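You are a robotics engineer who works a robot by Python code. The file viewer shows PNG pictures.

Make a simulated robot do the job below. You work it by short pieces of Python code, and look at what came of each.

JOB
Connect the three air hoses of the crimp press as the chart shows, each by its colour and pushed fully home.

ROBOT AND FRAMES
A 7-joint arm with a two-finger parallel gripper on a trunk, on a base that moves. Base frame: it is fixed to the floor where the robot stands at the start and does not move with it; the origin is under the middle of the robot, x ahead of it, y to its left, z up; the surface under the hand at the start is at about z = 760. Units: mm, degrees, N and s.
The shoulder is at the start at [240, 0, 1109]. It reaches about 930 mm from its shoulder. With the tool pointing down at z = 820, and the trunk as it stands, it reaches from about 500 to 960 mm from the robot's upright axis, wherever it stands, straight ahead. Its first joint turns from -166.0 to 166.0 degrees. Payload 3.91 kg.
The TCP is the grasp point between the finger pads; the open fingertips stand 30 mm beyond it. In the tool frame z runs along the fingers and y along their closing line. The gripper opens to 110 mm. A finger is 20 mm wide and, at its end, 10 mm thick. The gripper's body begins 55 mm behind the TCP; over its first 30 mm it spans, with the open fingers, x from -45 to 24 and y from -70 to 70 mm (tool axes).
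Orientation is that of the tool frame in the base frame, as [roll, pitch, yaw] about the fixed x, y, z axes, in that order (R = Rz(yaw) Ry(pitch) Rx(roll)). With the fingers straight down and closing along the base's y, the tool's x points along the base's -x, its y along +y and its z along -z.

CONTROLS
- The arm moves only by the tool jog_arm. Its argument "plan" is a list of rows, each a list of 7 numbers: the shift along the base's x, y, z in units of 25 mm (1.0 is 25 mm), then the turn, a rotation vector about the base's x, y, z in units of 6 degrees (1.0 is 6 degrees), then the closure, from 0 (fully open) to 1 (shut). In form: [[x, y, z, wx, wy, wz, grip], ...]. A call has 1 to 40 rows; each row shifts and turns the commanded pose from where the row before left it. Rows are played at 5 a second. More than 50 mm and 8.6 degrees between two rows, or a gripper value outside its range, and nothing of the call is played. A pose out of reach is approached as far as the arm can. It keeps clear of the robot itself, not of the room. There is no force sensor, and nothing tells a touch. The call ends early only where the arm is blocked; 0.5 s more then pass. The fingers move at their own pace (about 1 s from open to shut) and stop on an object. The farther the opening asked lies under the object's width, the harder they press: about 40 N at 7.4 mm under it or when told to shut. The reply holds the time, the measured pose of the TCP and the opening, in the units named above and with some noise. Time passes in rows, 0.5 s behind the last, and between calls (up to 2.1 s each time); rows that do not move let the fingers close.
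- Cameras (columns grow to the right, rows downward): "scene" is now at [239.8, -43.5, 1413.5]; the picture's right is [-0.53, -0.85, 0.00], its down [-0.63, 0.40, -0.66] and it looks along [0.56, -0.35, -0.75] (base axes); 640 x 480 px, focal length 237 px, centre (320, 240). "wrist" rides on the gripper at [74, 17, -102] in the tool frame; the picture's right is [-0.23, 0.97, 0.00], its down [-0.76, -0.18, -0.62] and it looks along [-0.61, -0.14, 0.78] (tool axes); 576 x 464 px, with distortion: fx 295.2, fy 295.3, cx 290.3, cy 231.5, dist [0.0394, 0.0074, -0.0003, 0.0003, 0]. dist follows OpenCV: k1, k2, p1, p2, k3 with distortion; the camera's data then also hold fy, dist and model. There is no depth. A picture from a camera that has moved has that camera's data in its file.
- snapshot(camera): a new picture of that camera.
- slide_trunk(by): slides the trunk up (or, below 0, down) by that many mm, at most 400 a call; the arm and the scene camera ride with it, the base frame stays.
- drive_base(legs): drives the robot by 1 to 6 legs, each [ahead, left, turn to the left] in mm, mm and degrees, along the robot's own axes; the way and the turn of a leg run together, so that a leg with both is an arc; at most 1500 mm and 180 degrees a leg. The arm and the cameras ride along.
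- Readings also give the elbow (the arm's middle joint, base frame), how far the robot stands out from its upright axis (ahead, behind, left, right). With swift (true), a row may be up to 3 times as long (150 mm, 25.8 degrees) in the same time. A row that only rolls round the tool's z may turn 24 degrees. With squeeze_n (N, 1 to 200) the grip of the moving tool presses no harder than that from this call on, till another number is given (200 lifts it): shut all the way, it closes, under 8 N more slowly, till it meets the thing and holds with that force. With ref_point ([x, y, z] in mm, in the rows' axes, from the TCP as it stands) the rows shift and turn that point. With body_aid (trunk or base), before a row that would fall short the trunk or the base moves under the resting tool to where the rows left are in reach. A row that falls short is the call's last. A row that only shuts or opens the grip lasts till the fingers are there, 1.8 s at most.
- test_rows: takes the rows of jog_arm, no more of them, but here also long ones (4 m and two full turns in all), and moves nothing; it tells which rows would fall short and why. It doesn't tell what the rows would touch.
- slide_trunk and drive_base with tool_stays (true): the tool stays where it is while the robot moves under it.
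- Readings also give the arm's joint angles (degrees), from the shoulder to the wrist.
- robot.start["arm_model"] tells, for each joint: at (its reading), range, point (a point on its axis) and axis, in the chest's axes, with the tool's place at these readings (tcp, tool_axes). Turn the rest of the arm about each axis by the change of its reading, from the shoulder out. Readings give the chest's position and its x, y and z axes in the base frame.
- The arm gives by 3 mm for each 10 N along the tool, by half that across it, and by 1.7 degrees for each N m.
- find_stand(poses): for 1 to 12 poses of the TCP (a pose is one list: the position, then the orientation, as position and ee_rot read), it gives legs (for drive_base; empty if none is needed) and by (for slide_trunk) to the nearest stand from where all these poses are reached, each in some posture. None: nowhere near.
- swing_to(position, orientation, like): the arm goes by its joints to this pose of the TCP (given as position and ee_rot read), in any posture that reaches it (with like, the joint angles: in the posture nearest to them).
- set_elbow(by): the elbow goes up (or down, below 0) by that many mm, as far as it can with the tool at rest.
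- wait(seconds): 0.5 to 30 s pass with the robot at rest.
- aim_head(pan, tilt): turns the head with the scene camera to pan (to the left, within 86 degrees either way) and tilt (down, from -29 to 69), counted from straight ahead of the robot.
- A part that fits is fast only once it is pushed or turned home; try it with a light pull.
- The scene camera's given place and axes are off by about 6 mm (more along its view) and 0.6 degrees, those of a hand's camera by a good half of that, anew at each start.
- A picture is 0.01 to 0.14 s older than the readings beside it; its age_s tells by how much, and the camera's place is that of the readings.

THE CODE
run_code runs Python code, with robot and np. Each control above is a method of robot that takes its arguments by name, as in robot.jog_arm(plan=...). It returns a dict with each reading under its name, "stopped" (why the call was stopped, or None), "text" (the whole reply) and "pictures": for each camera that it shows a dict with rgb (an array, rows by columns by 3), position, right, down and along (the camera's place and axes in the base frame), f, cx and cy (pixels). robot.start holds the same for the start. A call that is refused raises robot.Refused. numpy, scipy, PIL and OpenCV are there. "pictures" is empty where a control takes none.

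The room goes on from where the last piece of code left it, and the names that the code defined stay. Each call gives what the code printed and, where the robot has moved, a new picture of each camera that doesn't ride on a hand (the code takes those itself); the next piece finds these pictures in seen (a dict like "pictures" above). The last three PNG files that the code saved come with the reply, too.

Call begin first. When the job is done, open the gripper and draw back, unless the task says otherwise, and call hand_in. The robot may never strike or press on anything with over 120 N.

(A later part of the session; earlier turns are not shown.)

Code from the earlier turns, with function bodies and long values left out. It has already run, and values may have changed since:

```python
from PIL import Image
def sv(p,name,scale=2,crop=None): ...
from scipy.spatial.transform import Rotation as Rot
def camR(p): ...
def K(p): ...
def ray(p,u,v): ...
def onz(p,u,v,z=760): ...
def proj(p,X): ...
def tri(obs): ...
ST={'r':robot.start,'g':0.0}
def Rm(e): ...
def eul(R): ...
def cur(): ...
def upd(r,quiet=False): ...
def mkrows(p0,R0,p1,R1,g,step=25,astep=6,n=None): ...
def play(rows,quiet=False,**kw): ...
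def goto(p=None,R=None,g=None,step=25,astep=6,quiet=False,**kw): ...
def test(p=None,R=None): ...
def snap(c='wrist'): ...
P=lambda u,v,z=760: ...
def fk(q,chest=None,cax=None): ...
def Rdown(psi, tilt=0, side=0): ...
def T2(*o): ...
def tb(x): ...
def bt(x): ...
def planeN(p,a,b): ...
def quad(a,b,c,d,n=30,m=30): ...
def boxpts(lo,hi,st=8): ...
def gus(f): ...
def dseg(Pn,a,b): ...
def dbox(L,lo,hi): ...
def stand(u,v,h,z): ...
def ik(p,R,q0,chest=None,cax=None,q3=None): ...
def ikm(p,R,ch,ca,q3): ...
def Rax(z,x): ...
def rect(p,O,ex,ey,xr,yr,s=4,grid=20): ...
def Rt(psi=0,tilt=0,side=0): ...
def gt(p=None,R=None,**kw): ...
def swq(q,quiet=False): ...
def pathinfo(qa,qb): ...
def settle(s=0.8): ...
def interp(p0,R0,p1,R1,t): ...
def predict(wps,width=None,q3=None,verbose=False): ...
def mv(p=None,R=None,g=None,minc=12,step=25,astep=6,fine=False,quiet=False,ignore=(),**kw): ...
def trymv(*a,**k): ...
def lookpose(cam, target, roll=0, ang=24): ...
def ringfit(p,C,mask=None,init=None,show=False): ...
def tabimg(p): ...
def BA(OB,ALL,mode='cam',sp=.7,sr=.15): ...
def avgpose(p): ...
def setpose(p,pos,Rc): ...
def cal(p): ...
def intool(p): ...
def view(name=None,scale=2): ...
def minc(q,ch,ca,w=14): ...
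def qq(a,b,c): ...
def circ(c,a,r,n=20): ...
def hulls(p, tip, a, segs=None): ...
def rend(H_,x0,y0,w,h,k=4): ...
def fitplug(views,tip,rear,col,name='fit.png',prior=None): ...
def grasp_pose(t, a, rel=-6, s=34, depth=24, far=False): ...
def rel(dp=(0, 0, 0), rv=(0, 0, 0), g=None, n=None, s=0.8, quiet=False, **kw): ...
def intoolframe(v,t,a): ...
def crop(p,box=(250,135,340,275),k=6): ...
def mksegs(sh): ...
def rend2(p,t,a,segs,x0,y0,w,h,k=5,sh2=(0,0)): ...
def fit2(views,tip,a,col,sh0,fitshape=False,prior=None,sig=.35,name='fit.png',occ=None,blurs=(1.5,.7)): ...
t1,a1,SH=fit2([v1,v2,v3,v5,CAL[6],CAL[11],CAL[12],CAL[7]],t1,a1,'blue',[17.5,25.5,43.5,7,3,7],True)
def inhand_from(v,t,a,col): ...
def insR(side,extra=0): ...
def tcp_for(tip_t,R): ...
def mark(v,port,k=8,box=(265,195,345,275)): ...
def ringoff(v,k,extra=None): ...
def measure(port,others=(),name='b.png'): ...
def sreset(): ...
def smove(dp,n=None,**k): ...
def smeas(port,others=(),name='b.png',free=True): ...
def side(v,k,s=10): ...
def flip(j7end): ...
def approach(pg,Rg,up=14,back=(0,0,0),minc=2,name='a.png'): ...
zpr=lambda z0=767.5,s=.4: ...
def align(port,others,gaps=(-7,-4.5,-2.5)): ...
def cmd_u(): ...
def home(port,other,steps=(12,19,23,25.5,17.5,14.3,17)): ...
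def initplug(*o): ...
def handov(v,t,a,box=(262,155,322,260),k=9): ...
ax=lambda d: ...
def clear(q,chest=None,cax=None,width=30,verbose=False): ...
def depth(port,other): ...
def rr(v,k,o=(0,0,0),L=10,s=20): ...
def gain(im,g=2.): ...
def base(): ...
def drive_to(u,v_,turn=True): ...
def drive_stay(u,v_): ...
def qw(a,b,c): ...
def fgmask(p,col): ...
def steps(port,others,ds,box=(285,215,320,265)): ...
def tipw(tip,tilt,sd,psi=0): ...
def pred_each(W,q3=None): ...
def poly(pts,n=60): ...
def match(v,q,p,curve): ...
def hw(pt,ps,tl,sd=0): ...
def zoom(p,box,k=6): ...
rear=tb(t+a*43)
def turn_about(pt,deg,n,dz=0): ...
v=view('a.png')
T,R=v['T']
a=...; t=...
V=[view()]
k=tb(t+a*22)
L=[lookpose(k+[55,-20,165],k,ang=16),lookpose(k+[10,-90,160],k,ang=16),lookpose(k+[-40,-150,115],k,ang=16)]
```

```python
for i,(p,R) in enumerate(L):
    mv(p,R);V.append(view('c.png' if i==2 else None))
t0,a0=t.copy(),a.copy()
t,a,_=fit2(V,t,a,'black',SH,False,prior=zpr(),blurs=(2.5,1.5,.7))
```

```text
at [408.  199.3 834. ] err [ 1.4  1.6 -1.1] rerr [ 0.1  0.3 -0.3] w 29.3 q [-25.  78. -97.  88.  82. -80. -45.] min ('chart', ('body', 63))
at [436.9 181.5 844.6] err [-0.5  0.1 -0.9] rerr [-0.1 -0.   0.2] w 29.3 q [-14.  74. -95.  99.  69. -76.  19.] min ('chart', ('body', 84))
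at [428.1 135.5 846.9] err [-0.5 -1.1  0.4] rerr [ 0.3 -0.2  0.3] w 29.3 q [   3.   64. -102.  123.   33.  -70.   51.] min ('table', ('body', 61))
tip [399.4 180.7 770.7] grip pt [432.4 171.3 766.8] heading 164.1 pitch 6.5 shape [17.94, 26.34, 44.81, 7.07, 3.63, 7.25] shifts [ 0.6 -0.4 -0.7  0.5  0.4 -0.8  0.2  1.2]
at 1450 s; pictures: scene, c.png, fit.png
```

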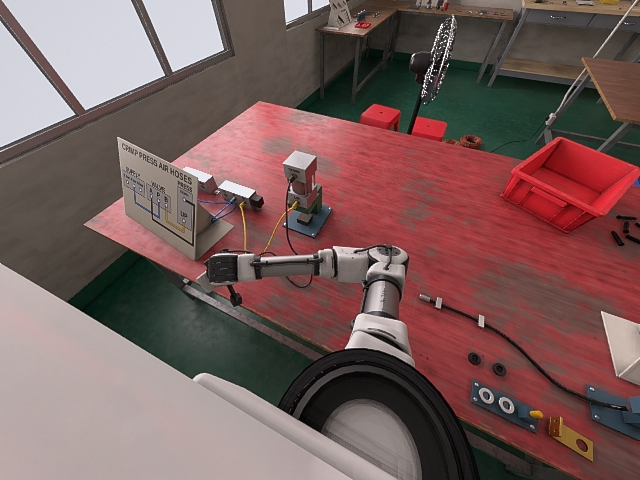

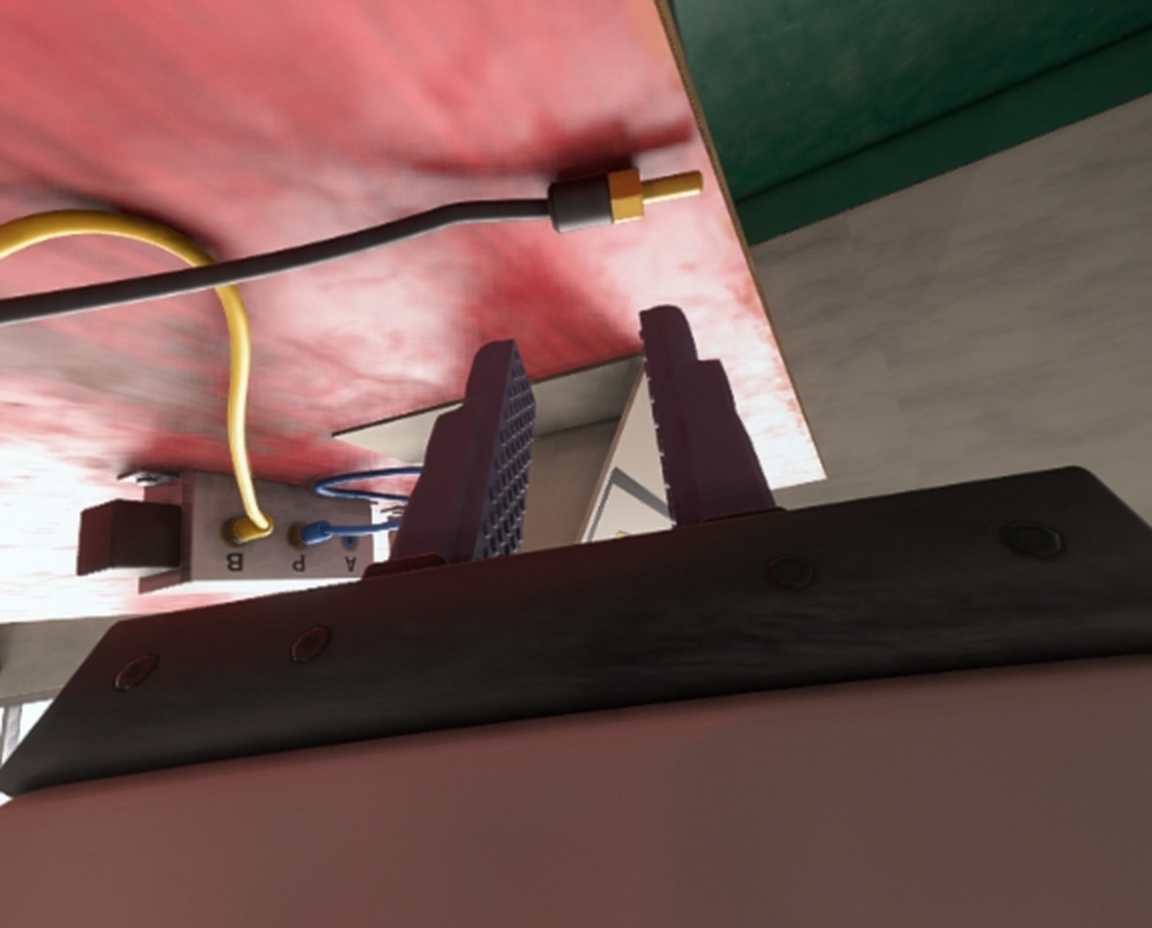

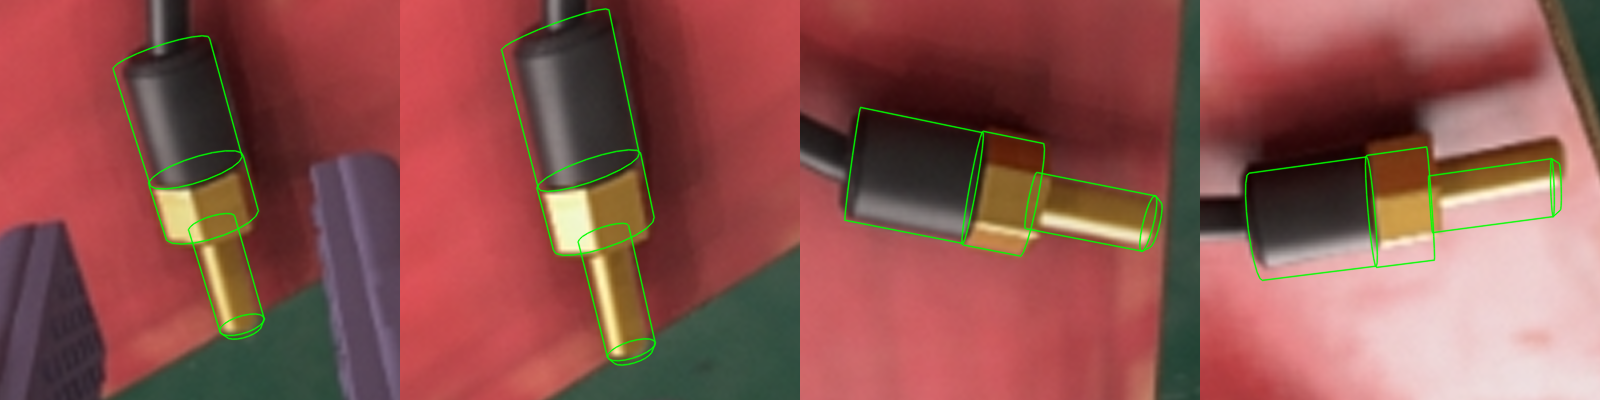

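```python
def axim(v,t,a,k=14):
    C=t;d=t+a*22-v['position'];ey=np.cross(a,d);ey/=np.linalg.norm(ey)
    return rect(v,C,a,ey,(-5,50),(-11,11),k,5)
hd=np.radians(163.5);a=bt([-np.cos(hd),-np.sin(hd),0]);t=bt([399.6,180.7,767.3])
ims=[axim(v,t,a) for v in V]
Image.fromarray(np.vstack([np.hstack(ims[:2]),np.hstack(ims[2:])])).save('a.png')
```

```text
at 1450 s; pictures: a.png
```

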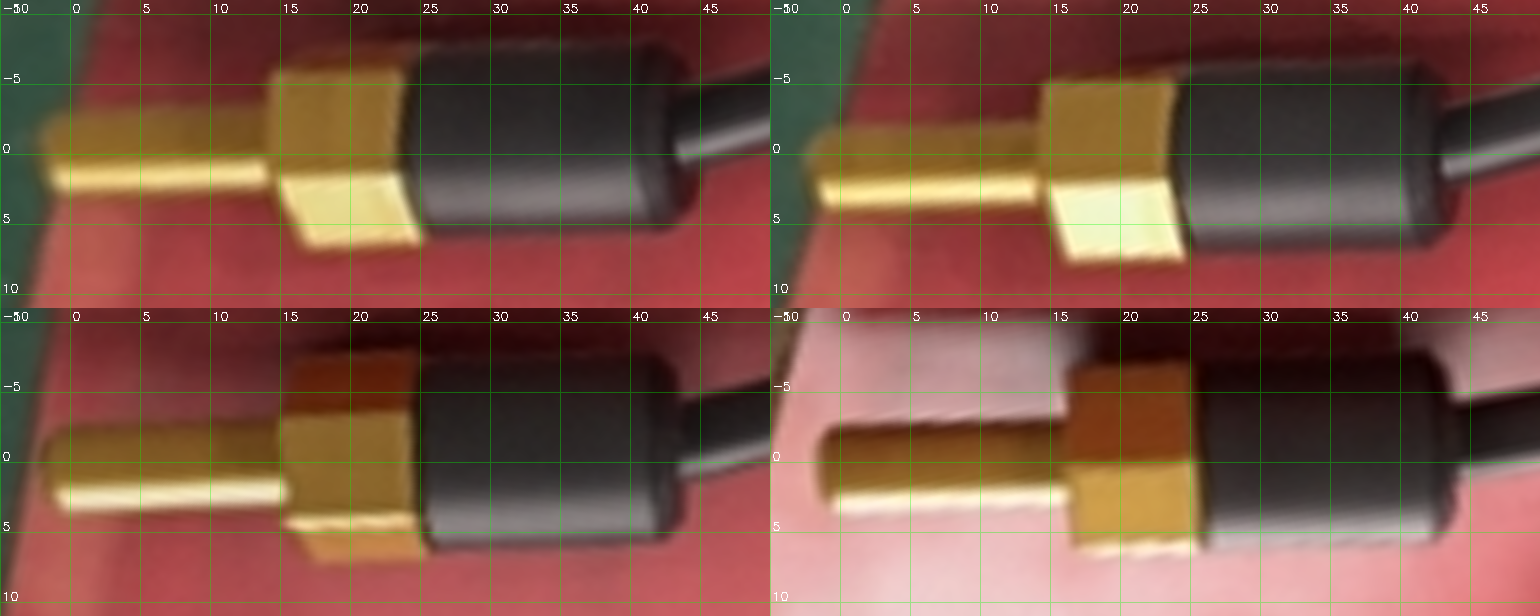

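```python
e1=np.cross(a,[0,0,1.]);e2=np.array([0,0,1.])
A_=[]
for v in V:
    d=t+a*22-v['position'];ey=np.cross(a,d);ey/=np.linalg.norm(ey);A_.append([ey@e1,ey@e2])
A_=np.array(A_);print(A_.round(2).tolist())
o1=np.array([-.15,1.05,.65,.6]);o2=np.array([-1.3,.1,-.85,-1.05])
x1=np.linalg.lstsq(A_,o1,rcond=None)[0];x2=np.linalg.lstsq(A_,o2,rcond=None)[0]
print(x1.round(2).tolist(),x2.round(2).tolist(),(A_@x1-o1).round(2).tolist(),(A_@x2-o2).round(2).tolist())
P1=t+a*2+e1*x1[0]+e2*x1[1];P2=t+a*40+e1*x2[0]+e2*x2[1]
a=(P2-P1)/np.linalg.norm(P2-P1);t=P1-a*3.5
d=tb(-a);print(tb(t),tb(t+a*35),np.degrees(np.arctan2(d[1],d[0])),np.degrees(np.arcsin(d[2])))
ims=[axim(v,t,a) for v in V]
Image.fromarray(np.vstack([np.hstack(ims[:2]),np.hstack(ims[2:])])).save('a.png')
```

```text
[[-0.99, 0.12], [-1.0, 0.0], [-0.9, 0.44], [-0.61, 0.8]]
[-0.49, 0.31] [0.49, -1.05] [0.67, -0.56, -0.08, -0.06] [0.69, -0.59, -0.05, -0.08]
[398.3 181.7 767.7] [431.6 170.9 766.5] 162.0267209775046 2.0348477805422136
at 1450 s; pictures: a.png
```

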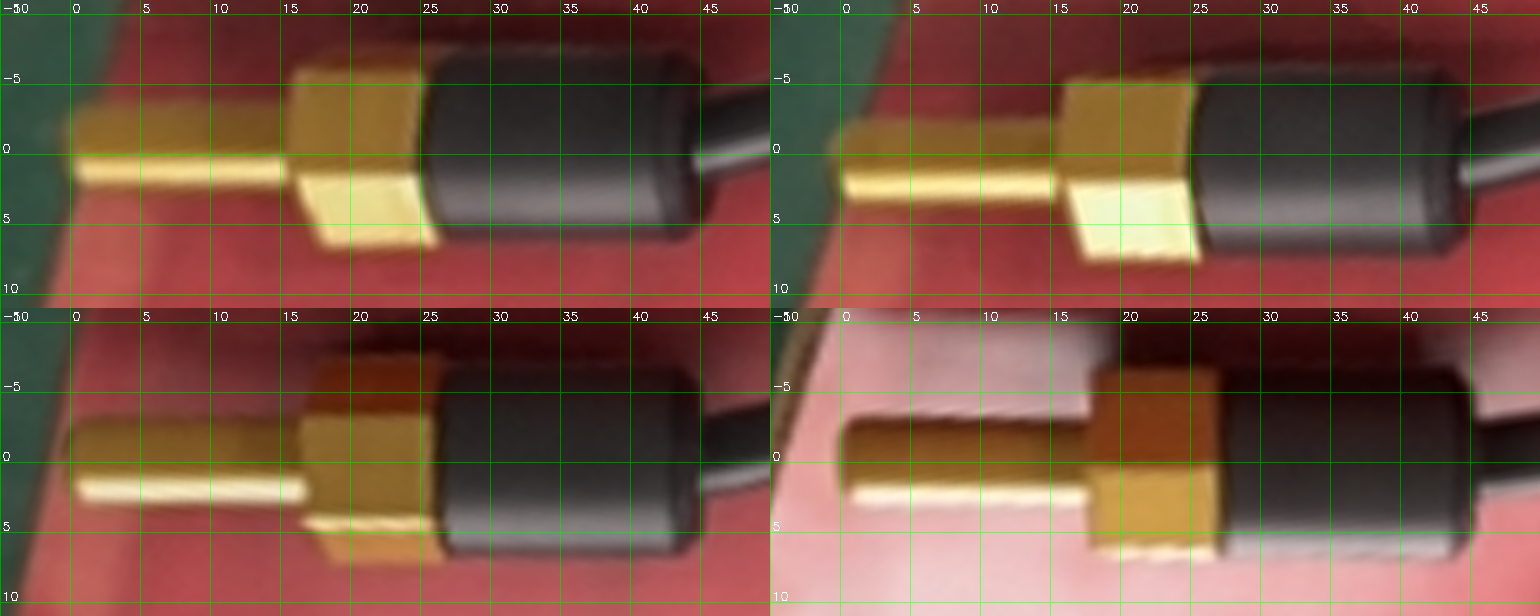

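```python
pg,Rg=grasp_pose(t,a,-8,36.3,24.8);print(tb(pg),[ (pg+Rg@np.array([x,0,30]))[2] for x in(-10,10)])
mv(*L[1]);mv(tb(pg)+[0,0,45],Rg)
v=approach(pg,Rg,up=18)
print(intoolframe(v,t,a))
Image.fromarray(handov(v,*intoolframe(v,t,a))).save('b.png')
```

```text
[430.4 171.3 791.1] [np.float64(760.2296785717233), np.float64(762.3081499176004)]
at [438.9 179.9 845.6] err [ 1.5 -1.5  0.1] rerr [-0.2 -0.1 -0.4] w 29.3 q [-14.  74. -94. 100.  69. -76.  20.] min ('chart', ('body', 84))
at [430.9 172.5 834.3] err [ 0.5  1.2 -1.8] rerr [-0.1 -0.4  0.2] w 29.3 q [ -24.   83. -102.   92.   78.  -84.  -42.] min ('chart', ('body', 68))
at [429.4 172.5 809.4] err [-1.   1.2  0.3] rerr [0.1 0.3 0.2] w 29.3 q [ -24.   80. -103.   91.   76.  -82.  -43.] min ('chart', ('body', 62))
at [430.1 170.6 791.3] w 29.3 stop None q [ -24.   80. -105.   90.   76.  -80.  -43.] min ('chart', ('body', 61))
tcp err [-0.2 -0.4  0. ]
(array([-35.8,  -0.5,  20. ]), array([1. , 0. , 0.1]))
at 1461 s; pictures: scene, a.png, b.png
```

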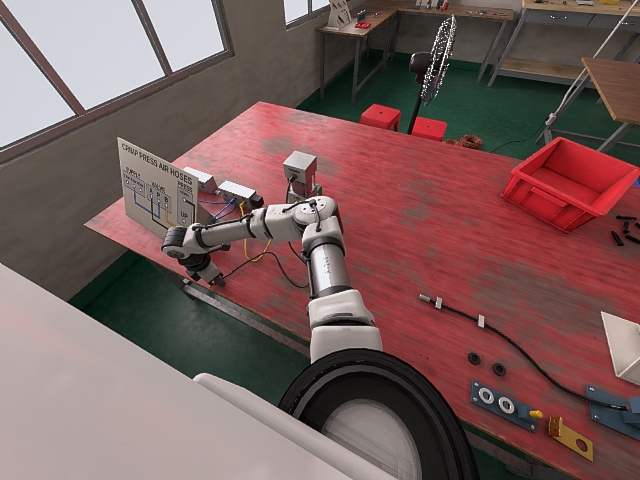

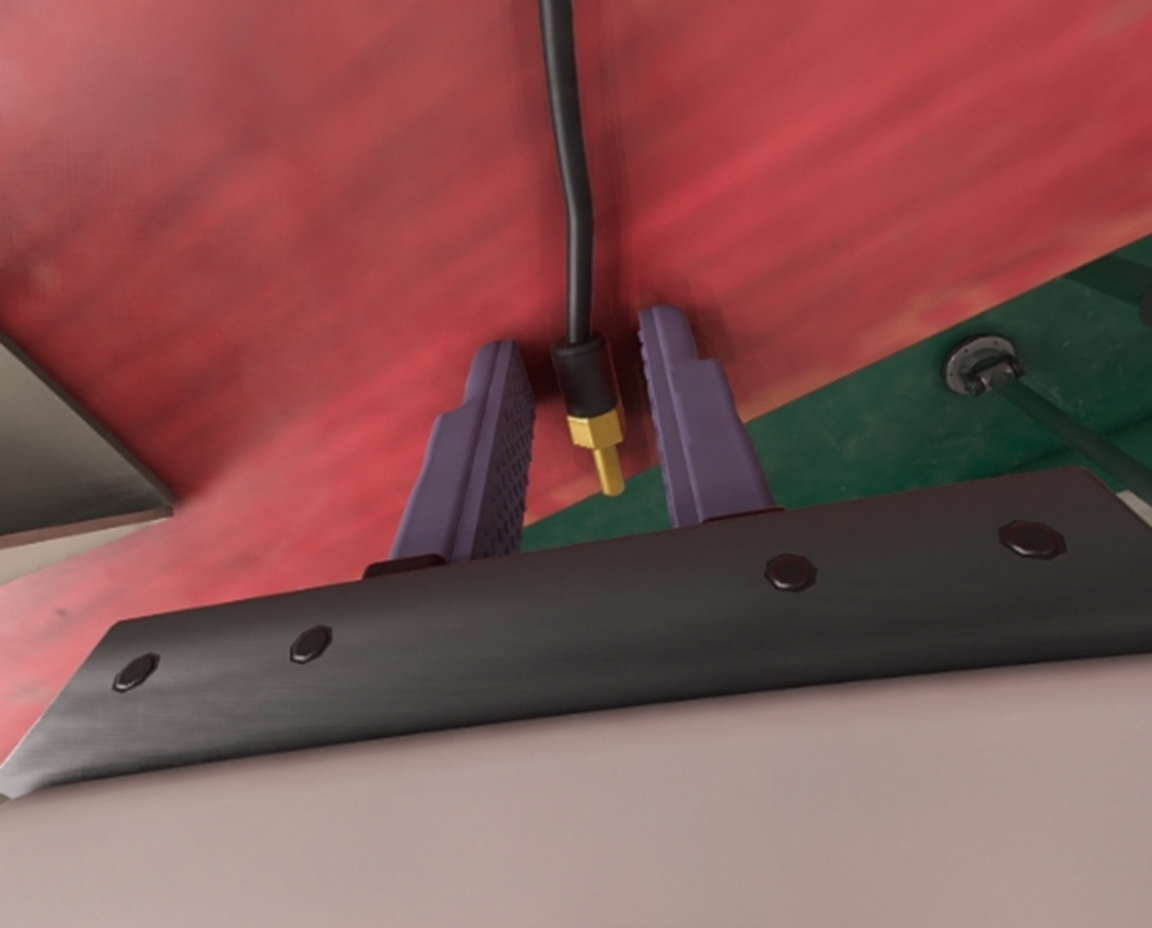

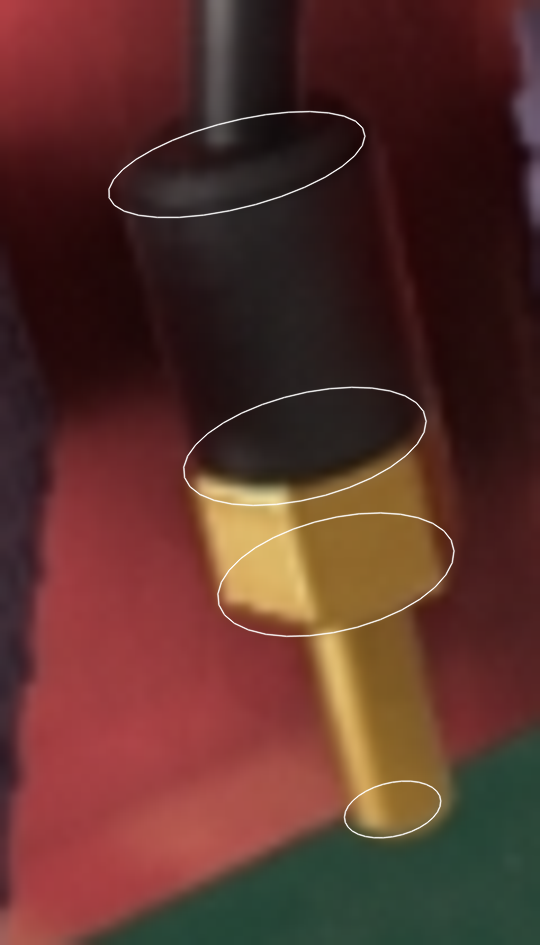

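```python
rel(g=1,n=8,squeeze_n=14)
v1=view()
rel(g=1,n=4,squeeze_n=200)
v2=view('a.png')
HT=np.array([-35.6,0,20.0]);HA=ax(8);print(HA)
Image.fromarray(np.hstack([handov(x,HT,HA) for x in(v,v1,v2)])).save('b.png')
```

```text
at [430.2 170.6 791.3] w 13.0 stop None q [ -24.   80. -105.   90.   76.  -80.  -43.] min ('chart', ('body', 61))
at [430.2 170.6 791.3] w 12.3 stop None q [ -24.   80. -105.   90.   76.  -80.  -43.] min ('chart', ('body', 61))
[1.  0.  0.1]
at 1466 s; pictures: scene, a.png, b.png
```

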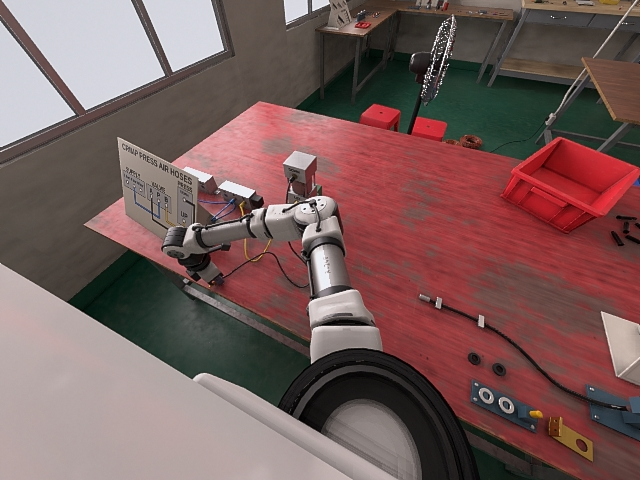

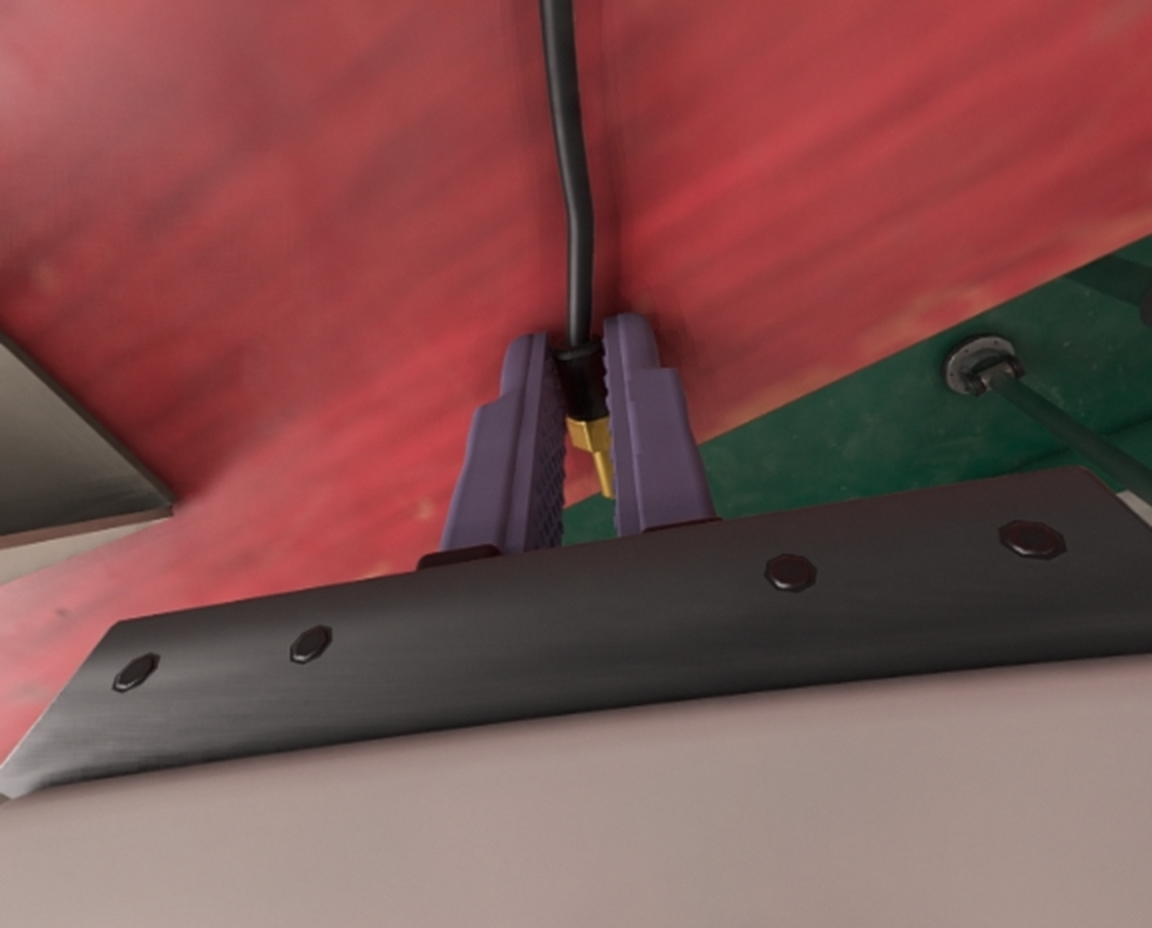

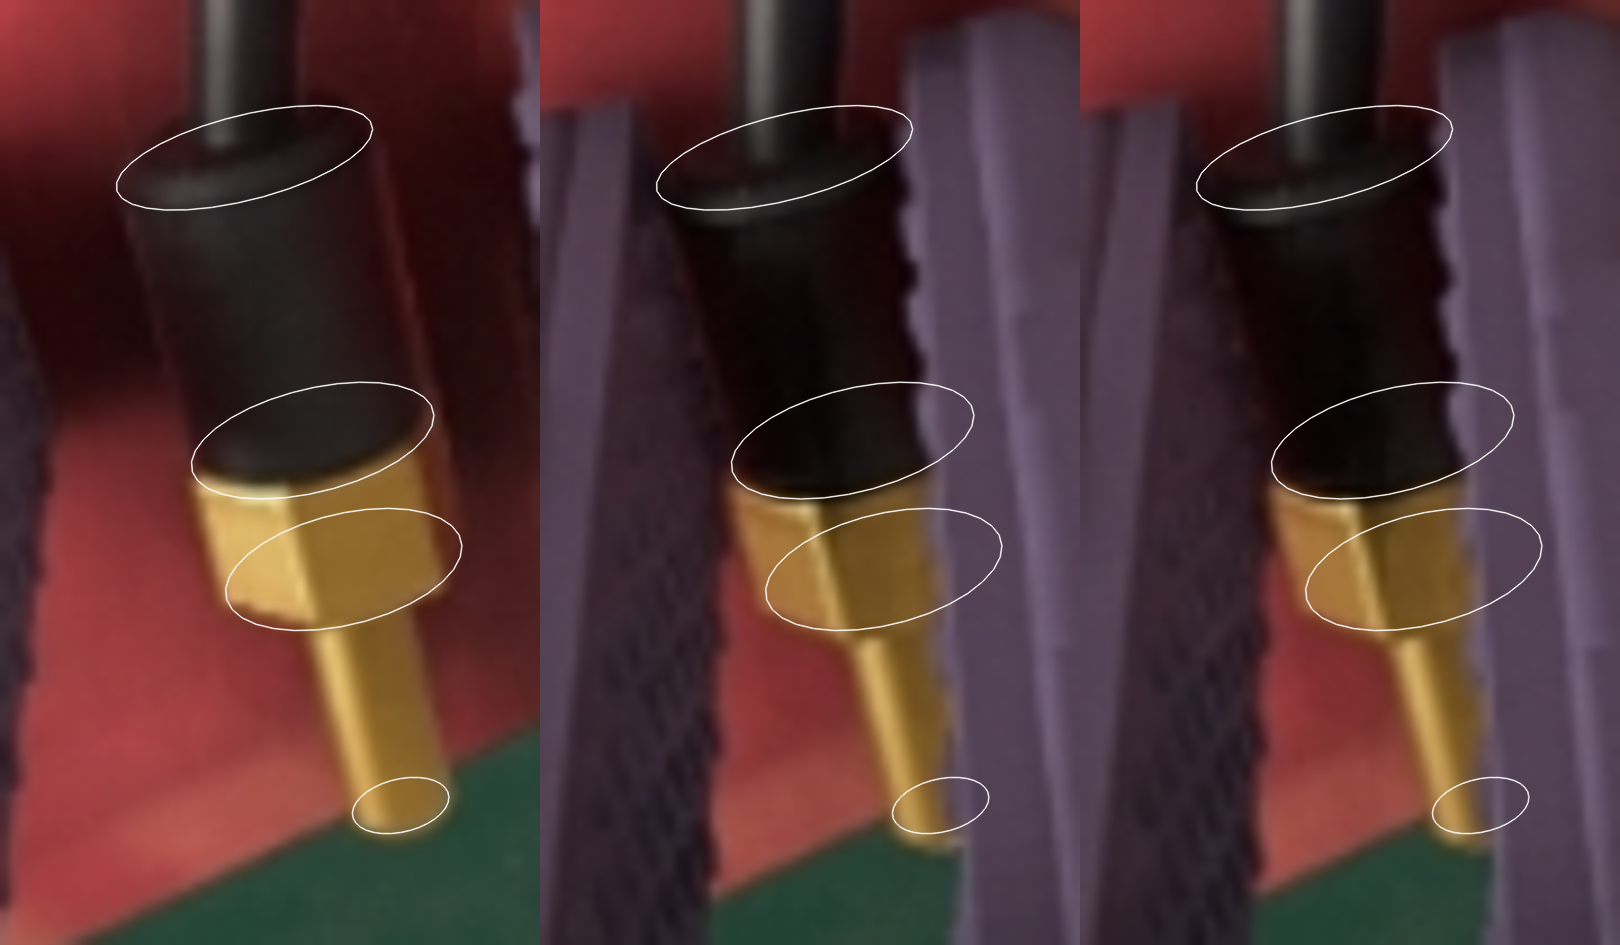

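```python
HT=np.array([-36.75,0,19.85]);HELD=True
Image.fromarray(handov(v2,HT,HA)).save('b.png')
W=[(np.array([435,170,830.]),Rt(160,-6,0)),(np.array([470,165,900.]),Rt(120,-5,0)),(np.array([520,165,960.]),Rt(65,-3,0)),(np.array([580,165,1010.]),Rt(20,-3,0)),(np.array([620,170,1040.]),Rt(0,-5,0))]
pred_each(W)
```

```text
[435. 170. 830.] {'chart': ('body', 63), 'press': ('fore', 171), 'valve': ('cam', 254), 'supply': ('body', 369), 'table': ('body', 87)} 0.0 [ -24.   86. -105.   92.   81.  -80.  -40.]
[470. 165. 900.] {'chart': ('body', 65), 'press': ('fore', 173), 'valve': ('body', 248), 'supply': ('body', 361), 'table': ('body', 125)} 0.0 [ -22.   96. -105.   91.   95.  -80.   -8.]
[520. 165. 960.] {'chart': ('body', 66), 'press': ('body', 171), 'valve': ('body', 242), 'supply': ('body', 360), 'table': ('body', 194)} 0.0 [ -19.  103. -105.   85.  107.  -79.   36.]
[ 580.  165. 1010.] {'chart': ('body', 52), 'press': ('body', 120), 'valve': ('plug', 219), 'supply': ('plug', 361), 'table': ('body', 254)} 0.0 [ -17.  107. -105.   77.  114.  -82.   70.]
[ 620.  170. 1040.] {'chart': ('body', 54), 'press': ('body', 104), 'valve': ('plug', 219), 'supply': ('fing', 363), 'table': ('body', 302)} 0.0 [ -18.  108. -105.   66.  117.  -85.   82.]
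at 1466 s; pictures: b.png
```

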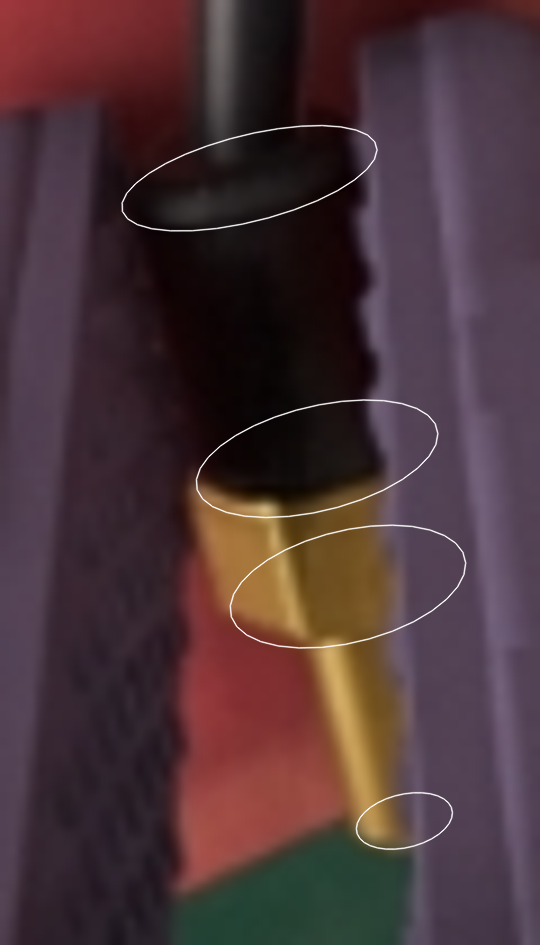

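```python
S=[]
for w in W[:3]:
    mv(*w,step=15,astep=5);S.append(snap('scene'))
v=view('b.png')
Image.fromarray(np.hstack([crop(s,(180,160,340,310),3) for s in S])).save('a.png')
```

```text
at [435.3 168.3 828.9] err [ 0.3 -1.7 -1.1] rerr [-0.   0.  -0.3] w 12.3 q [ -23.   82. -102.   93.   78.  -84.  -40.] min ('chart', ('body', 69))
at [470.  167.7 900.5] err [-0.   2.7  0.5] rerr [-0.2 -0.   0.2] w 12.3 q [-21.  86. -94.  90.  85. -91.  -8.] min ('chart', ('body', 62))
at [520.4 163.7 963.2] err [ 0.4 -1.3  3.2] rerr [-0.   0.2 -0.1] w 12.4 q [-17.  88. -88.  86.  90. -94.  38.] min ('chart', ('body', 81))
at 1475 s; pictures: scene, b.png, a.png
```

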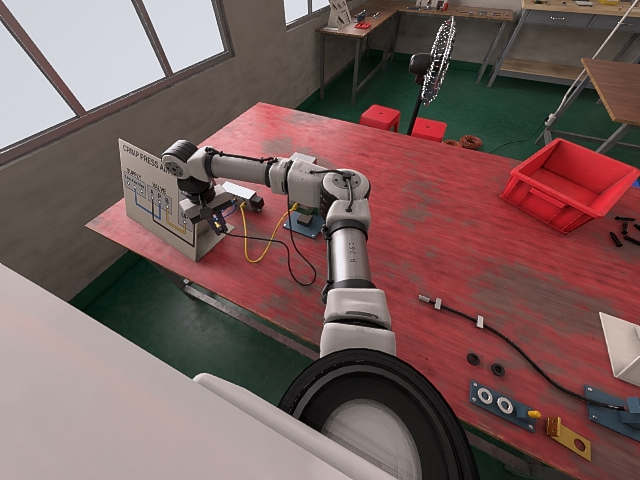

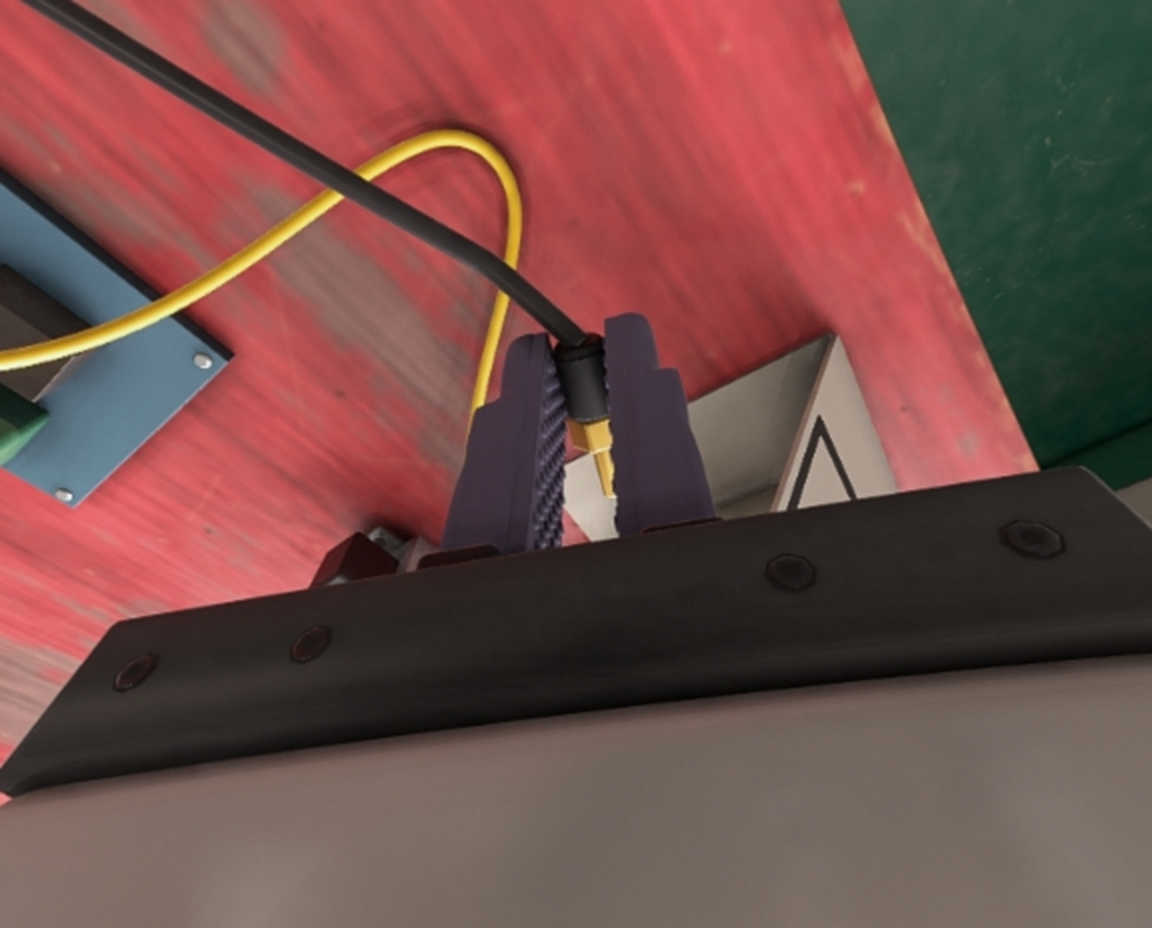

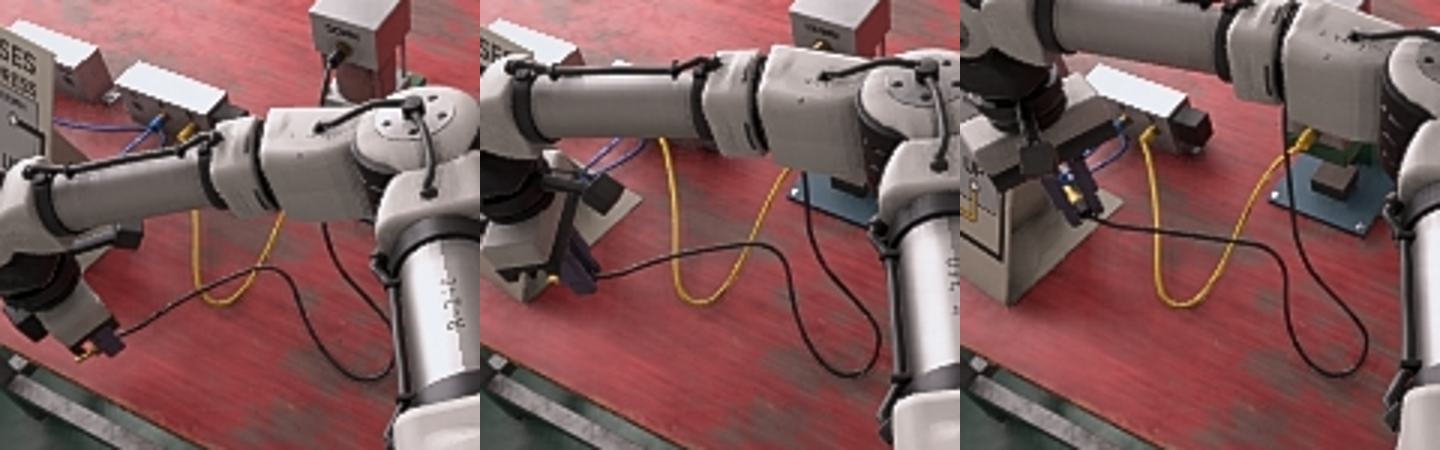

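```python
r=robot.set_elbow(by=80);upd(r);settle()
S=[]
for w in W[3:]:
    mv(*w,step=15,astep=5);S.append(snap('scene'))
v=view('b.png')
Image.fromarray(np.hstack([crop(s,(180,140,340,310),4) for s in S])).save('a.png')
```

```text
t 1475.7 pos [542.1, -61.9, 960.7] rot [179.8, -3.1, -139.2] w 12.4 stop None
   q [-18.2, 102.6, -103.7, 85.7, 105.9, -80.0, 36.6] elbow [439.5, -397.5, 1233.9]
at [ 579.2  164.1 1012.2] err [-0.8 -0.9  2.2] rerr [0.1 0.  0.2] w 12.4 q [ -17.  107. -104.   77.  113.  -82.   70.] min ('chart', ('body', 54))
at [ 622.5  170.3 1037.4] err [ 2.5  0.3 -2.6] rerr [-0.3 -0.4 -0.4] w 12.4 q [ -19.  108. -105.   66.  117.  -85.   82.] min ('chart', ('body', 73))
at 1482 s; pictures: scene, b.png, a.png
```

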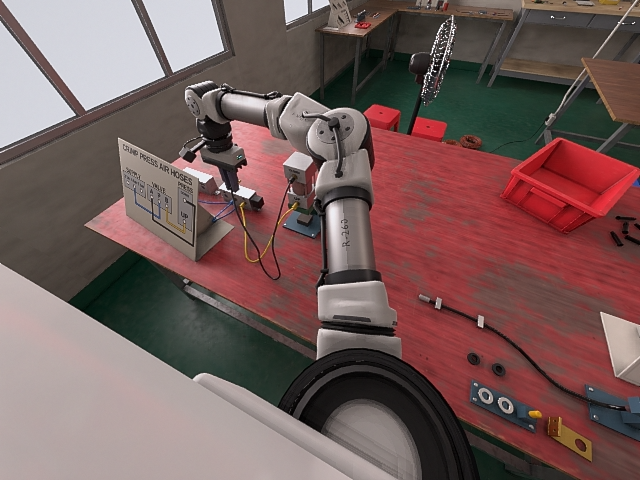

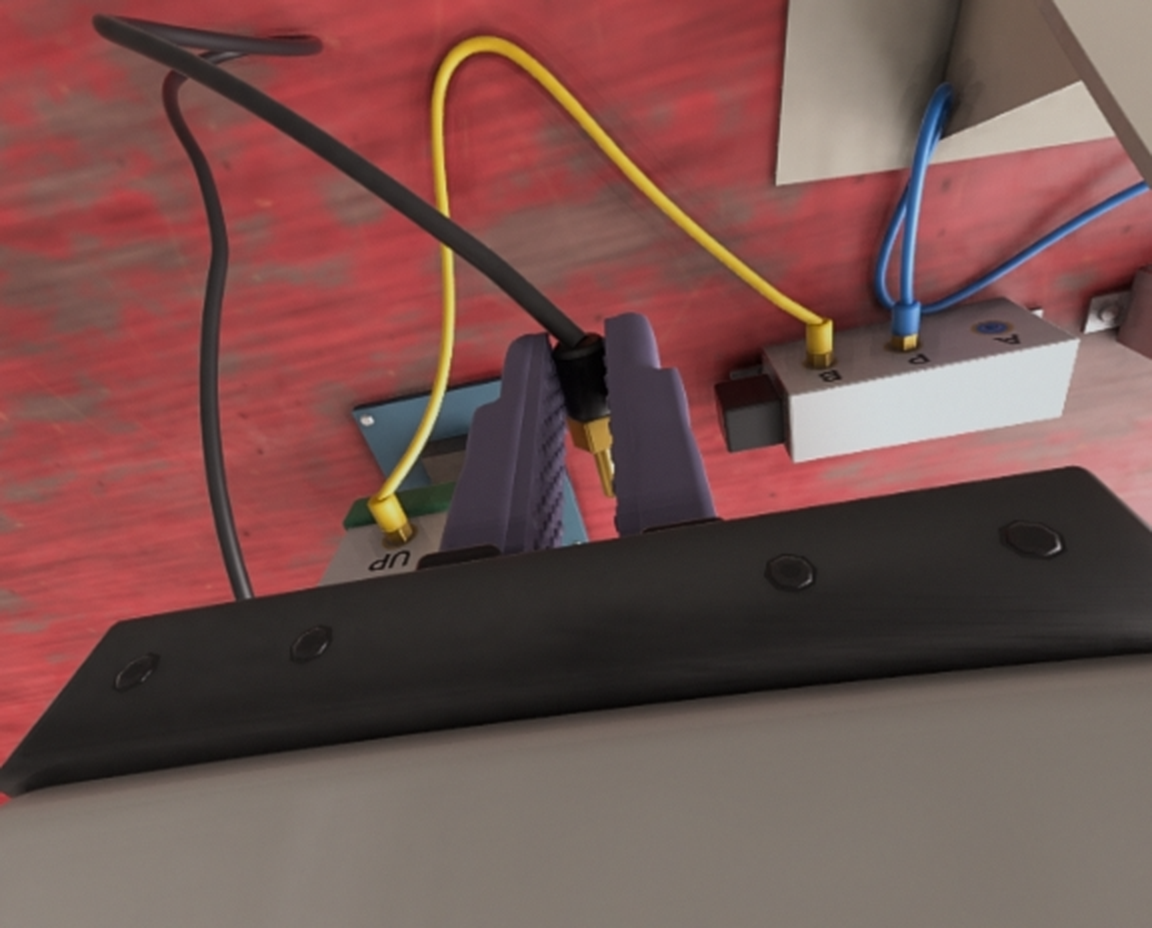

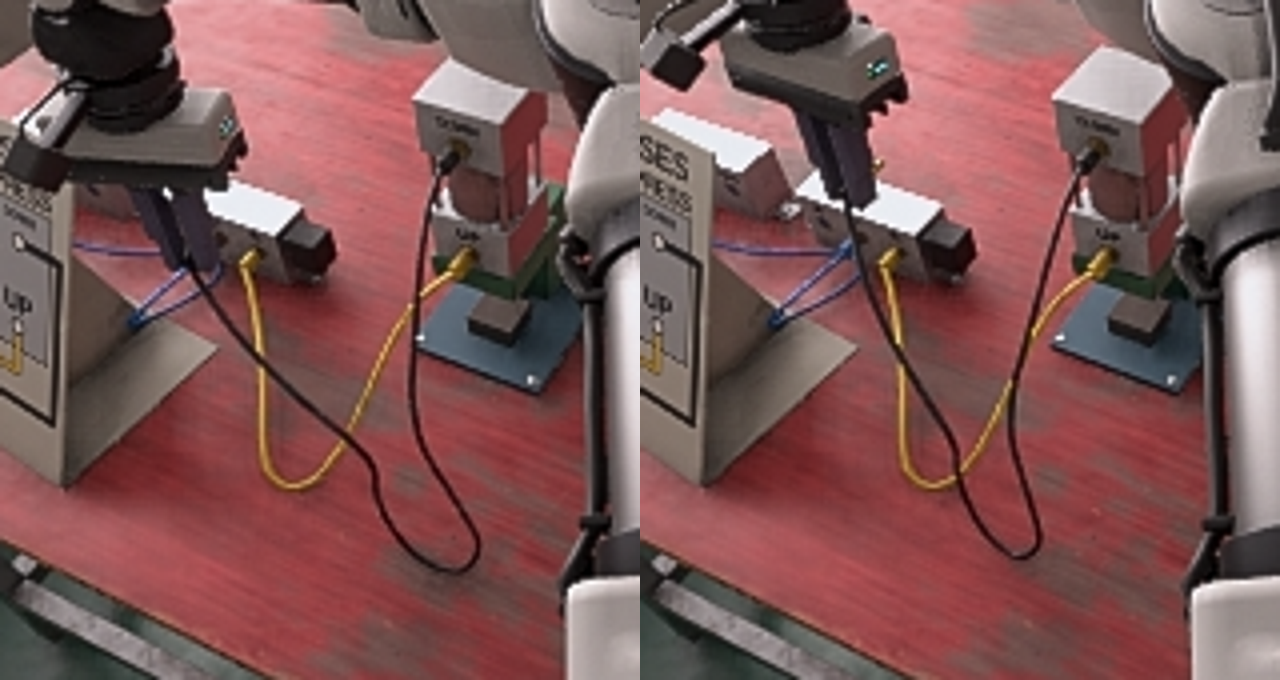

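```python
drive_stay(20,-165);settle();print(np.round(ST['r']['joint angles']),tb(cur()[0]),clear(ST['r']['joint angles'],width=13))
drive_stay(42,2);settle();print(np.round(ST['r']['joint angles']),tb(cur()[0]),clear(ST['r']['joint angles'],width=13))
print(ST['r']['elbow'])
```

```text
(array([  18.7, -164. ]), -23.0) None
[  10.  114. -100.  101.  118.  -78.   86.] [ 620.8  173.5 1037. ] {'chart': ('body', 72), 'press': ('body', 105), 'valve': ('plug', 219), 'supply': ('fing', 359), 'table': ('body', 320)}
(array([39.9,  2.7]), -22.9) None
[ 39. 117. -92. 123. 117. -75.  80.] [ 622.8  173.  1038.8] {'chart': ('body', 73), 'press': ('body', 104), 'valve': ('plug', 219), 'supply': ('fing', 358), 'table': ('body', 321)}
[440.3, -380.8, 1329.4]
at 1491 s; pictures: scene
```

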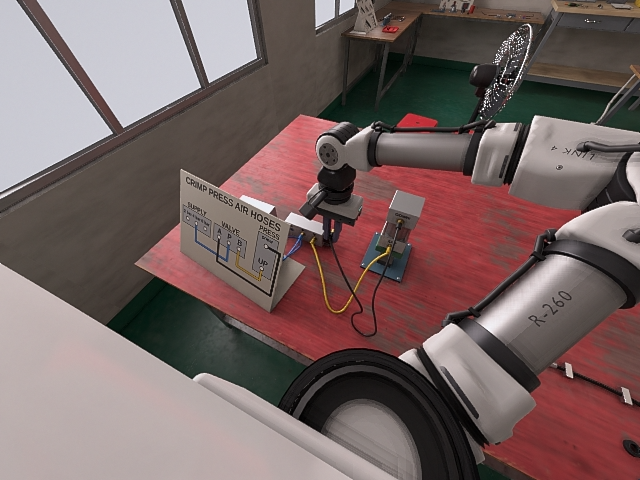

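```python
W=[(np.array([700,205,960.]),Rt(0,-10,0)),(np.array([745,225,915.]),Rt(0,-12,0)),(np.array([750,375,900.]),Rt(0,-20,-5)),tipw((737,382.5,852),-26,-8),tipw((735,382.5,825),-20,-8),tipw((734,382.5,800.4),-8,-8)]
pred_each(W);print();pred_each(W,-115)
```

```text
[700. 205. 960.] {'chart': ('cam', 50), 'press': ('body', 59), 'valve': ('fing', 112), 'supply': ('body', 270), 'table': ('body', 239)} 0.0 [ 30.  92. -92. 105. 101. -90.  76.]
[745. 225. 915.] {'chart': ('cam', 44), 'press': ('fore', 38), 'valve': ('fing', 55), 'supply': ('body', 226), 'table': ('body', 192)} 0.0 [ 24.  85. -92.  91.  96. -92.  69.]
[750. 375. 900.] {'chart': ('cam', 61), 'press': ('fore', 32), 'valve': ('plug', 34), 'supply': ('fing', 98), 'table': ('body', 162)} 0.0 [ -6.  84. -92.  57. 102. -98.  66.]
[712.7 387.2 885.6] {'chart': ('cam', 41), 'press': ('fore', 69), 'valve': ('plug', 20), 'supply': ('body', 82), 'table': ('body', 138)} 0.0 [  -8.   82.  -92.   56.  105. -101.   69.]
[707.3 386.8 855.9] {'chart': ('cam', 36), 'press': ('fore', 62), 'valve': ('plug', 9), 'supply': ('body', 57), 'table': ('body', 114)} 0.0 [ -7.  79. -92.  62.  98. -97.  72.]
[700.4 385.9 824.9] {'chart': ('cam', 21), 'press': ('fore', 56), 'valve': ('plug', 9), 'supply': ('body', 38), 'table': ('body', 96)} 0.0 [ -4.  75. -92.  73.  83. -93.  79.]

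[700. 205. 960.] {'chart': ('cam', 50), 'press': ('body', 59), 'valve': ('fing', 112), 'supply': ('body', 270), 'table': ('body', 239)} 0.0 [  23.  118. -115.  105.  124.  -65.   65.]
[745. 225. 915.] {'chart': ('cam', 44), 'press': ('body', 65), 'valve': ('fing', 55), 'supply': ('body', 226), 'table': ('body', 192)} 0.0 [  18.  106. -115.   91.  119.  -71.   62.]
[750. 375. 900.] {'chart': ('cam', 61), 'press': ('body', 93), 'valve': ('plug', 34), 'supply': ('fing', 98), 'table': ('body', 162)} 0.0 [  -9.   96. -115.   57.  125.  -87.   61.]
[712.7 387.2 885.6] {'chart': ('cam', 41), 'press': ('elbow', 110), 'valve': ('plug', 20), 'supply': ('body', 82), 'table': ('body', 138)} 0.0 [ -11.   93. -115.   56.  128.  -90.   64.]
[707.3 386.8 855.9] {'chart': ('cam', 36), 'press': ('elbow', 102), 'valve': ('plug', 9), 'supply': ('body', 57), 'table': ('body', 114)} 0.0 [ -10.   92. -115.   62.  121.  -84.   68.]
[700.4 385.9 824.9] {'chart': ('cam', 21), 'press': ('elbow', 96), 'valve': ('plug', 9), 'supply': ('body', 38), 'table': ('body', 96)} 0.0 [  -8.   92. -115.   73.  106.  -76.   78.]
at 1491 s; pictures: none, as the robot has not moved
```

```python
def elbow_up(target=-113):
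    q3=ST['r']['joint angles'][2]
    if q3>target+4:
        r=robot.set_elbow(by=float(min(90,(q3-target)*4)));upd(r,True);settle();print('elbow',np.round(ST['r']['joint angles']),r['stopped'])
mv((660,188,1000),Rt(0,-7,0),step=15);elbow_up(-105)
mv(*W[0],step=15);elbow_up()
mv(*W[1],step=15);elbow_up()
mv((748,300,907),Rt(0,-16,-2),step=15);elbow_up()
v=view('b.png');s=snap('scene');sv(s,'a.png',2)
```

```text
at [659.7 188.4 998.6] err [-0.3  0.4 -1.4] rerr [ 0.  -0.3  0.4] w 12.4 q [ 35. 106. -94. 116. 110. -80.  79.] min ('chart', ('body', 49))
elbow [ 34. 112. -99. 116. 113. -75.  77.] None
at [699.5 204.7 960.3] err [-0.5 -0.3  0.3] rerr [ 0.2  0.3 -0.5] w 12.4 q [  28.  103. -101.  105.  111.  -79.   73.] min ('chart', ('cam', 52))
elbow [  26.  111. -108.  104.  118.  -72.   70.] None
at [745.1 225.2 915.1] err [0.1 0.2 0.1] rerr [ 0.  -0.3  0.1] w 12.3 q [  20.  102. -110.   92.  113.  -75.   65.] min ('valve', ('fing', 55))
at [749.2 300.3 907.5] err [1.2 0.3 0.5] rerr [0.1 0.2 0.3] w 12.3 q [   7.   99. -110.   77.  118.  -81.   64.] min ('valve', ('plug', 42))
at 1504 s; pictures: scene, b.png, a.png
```

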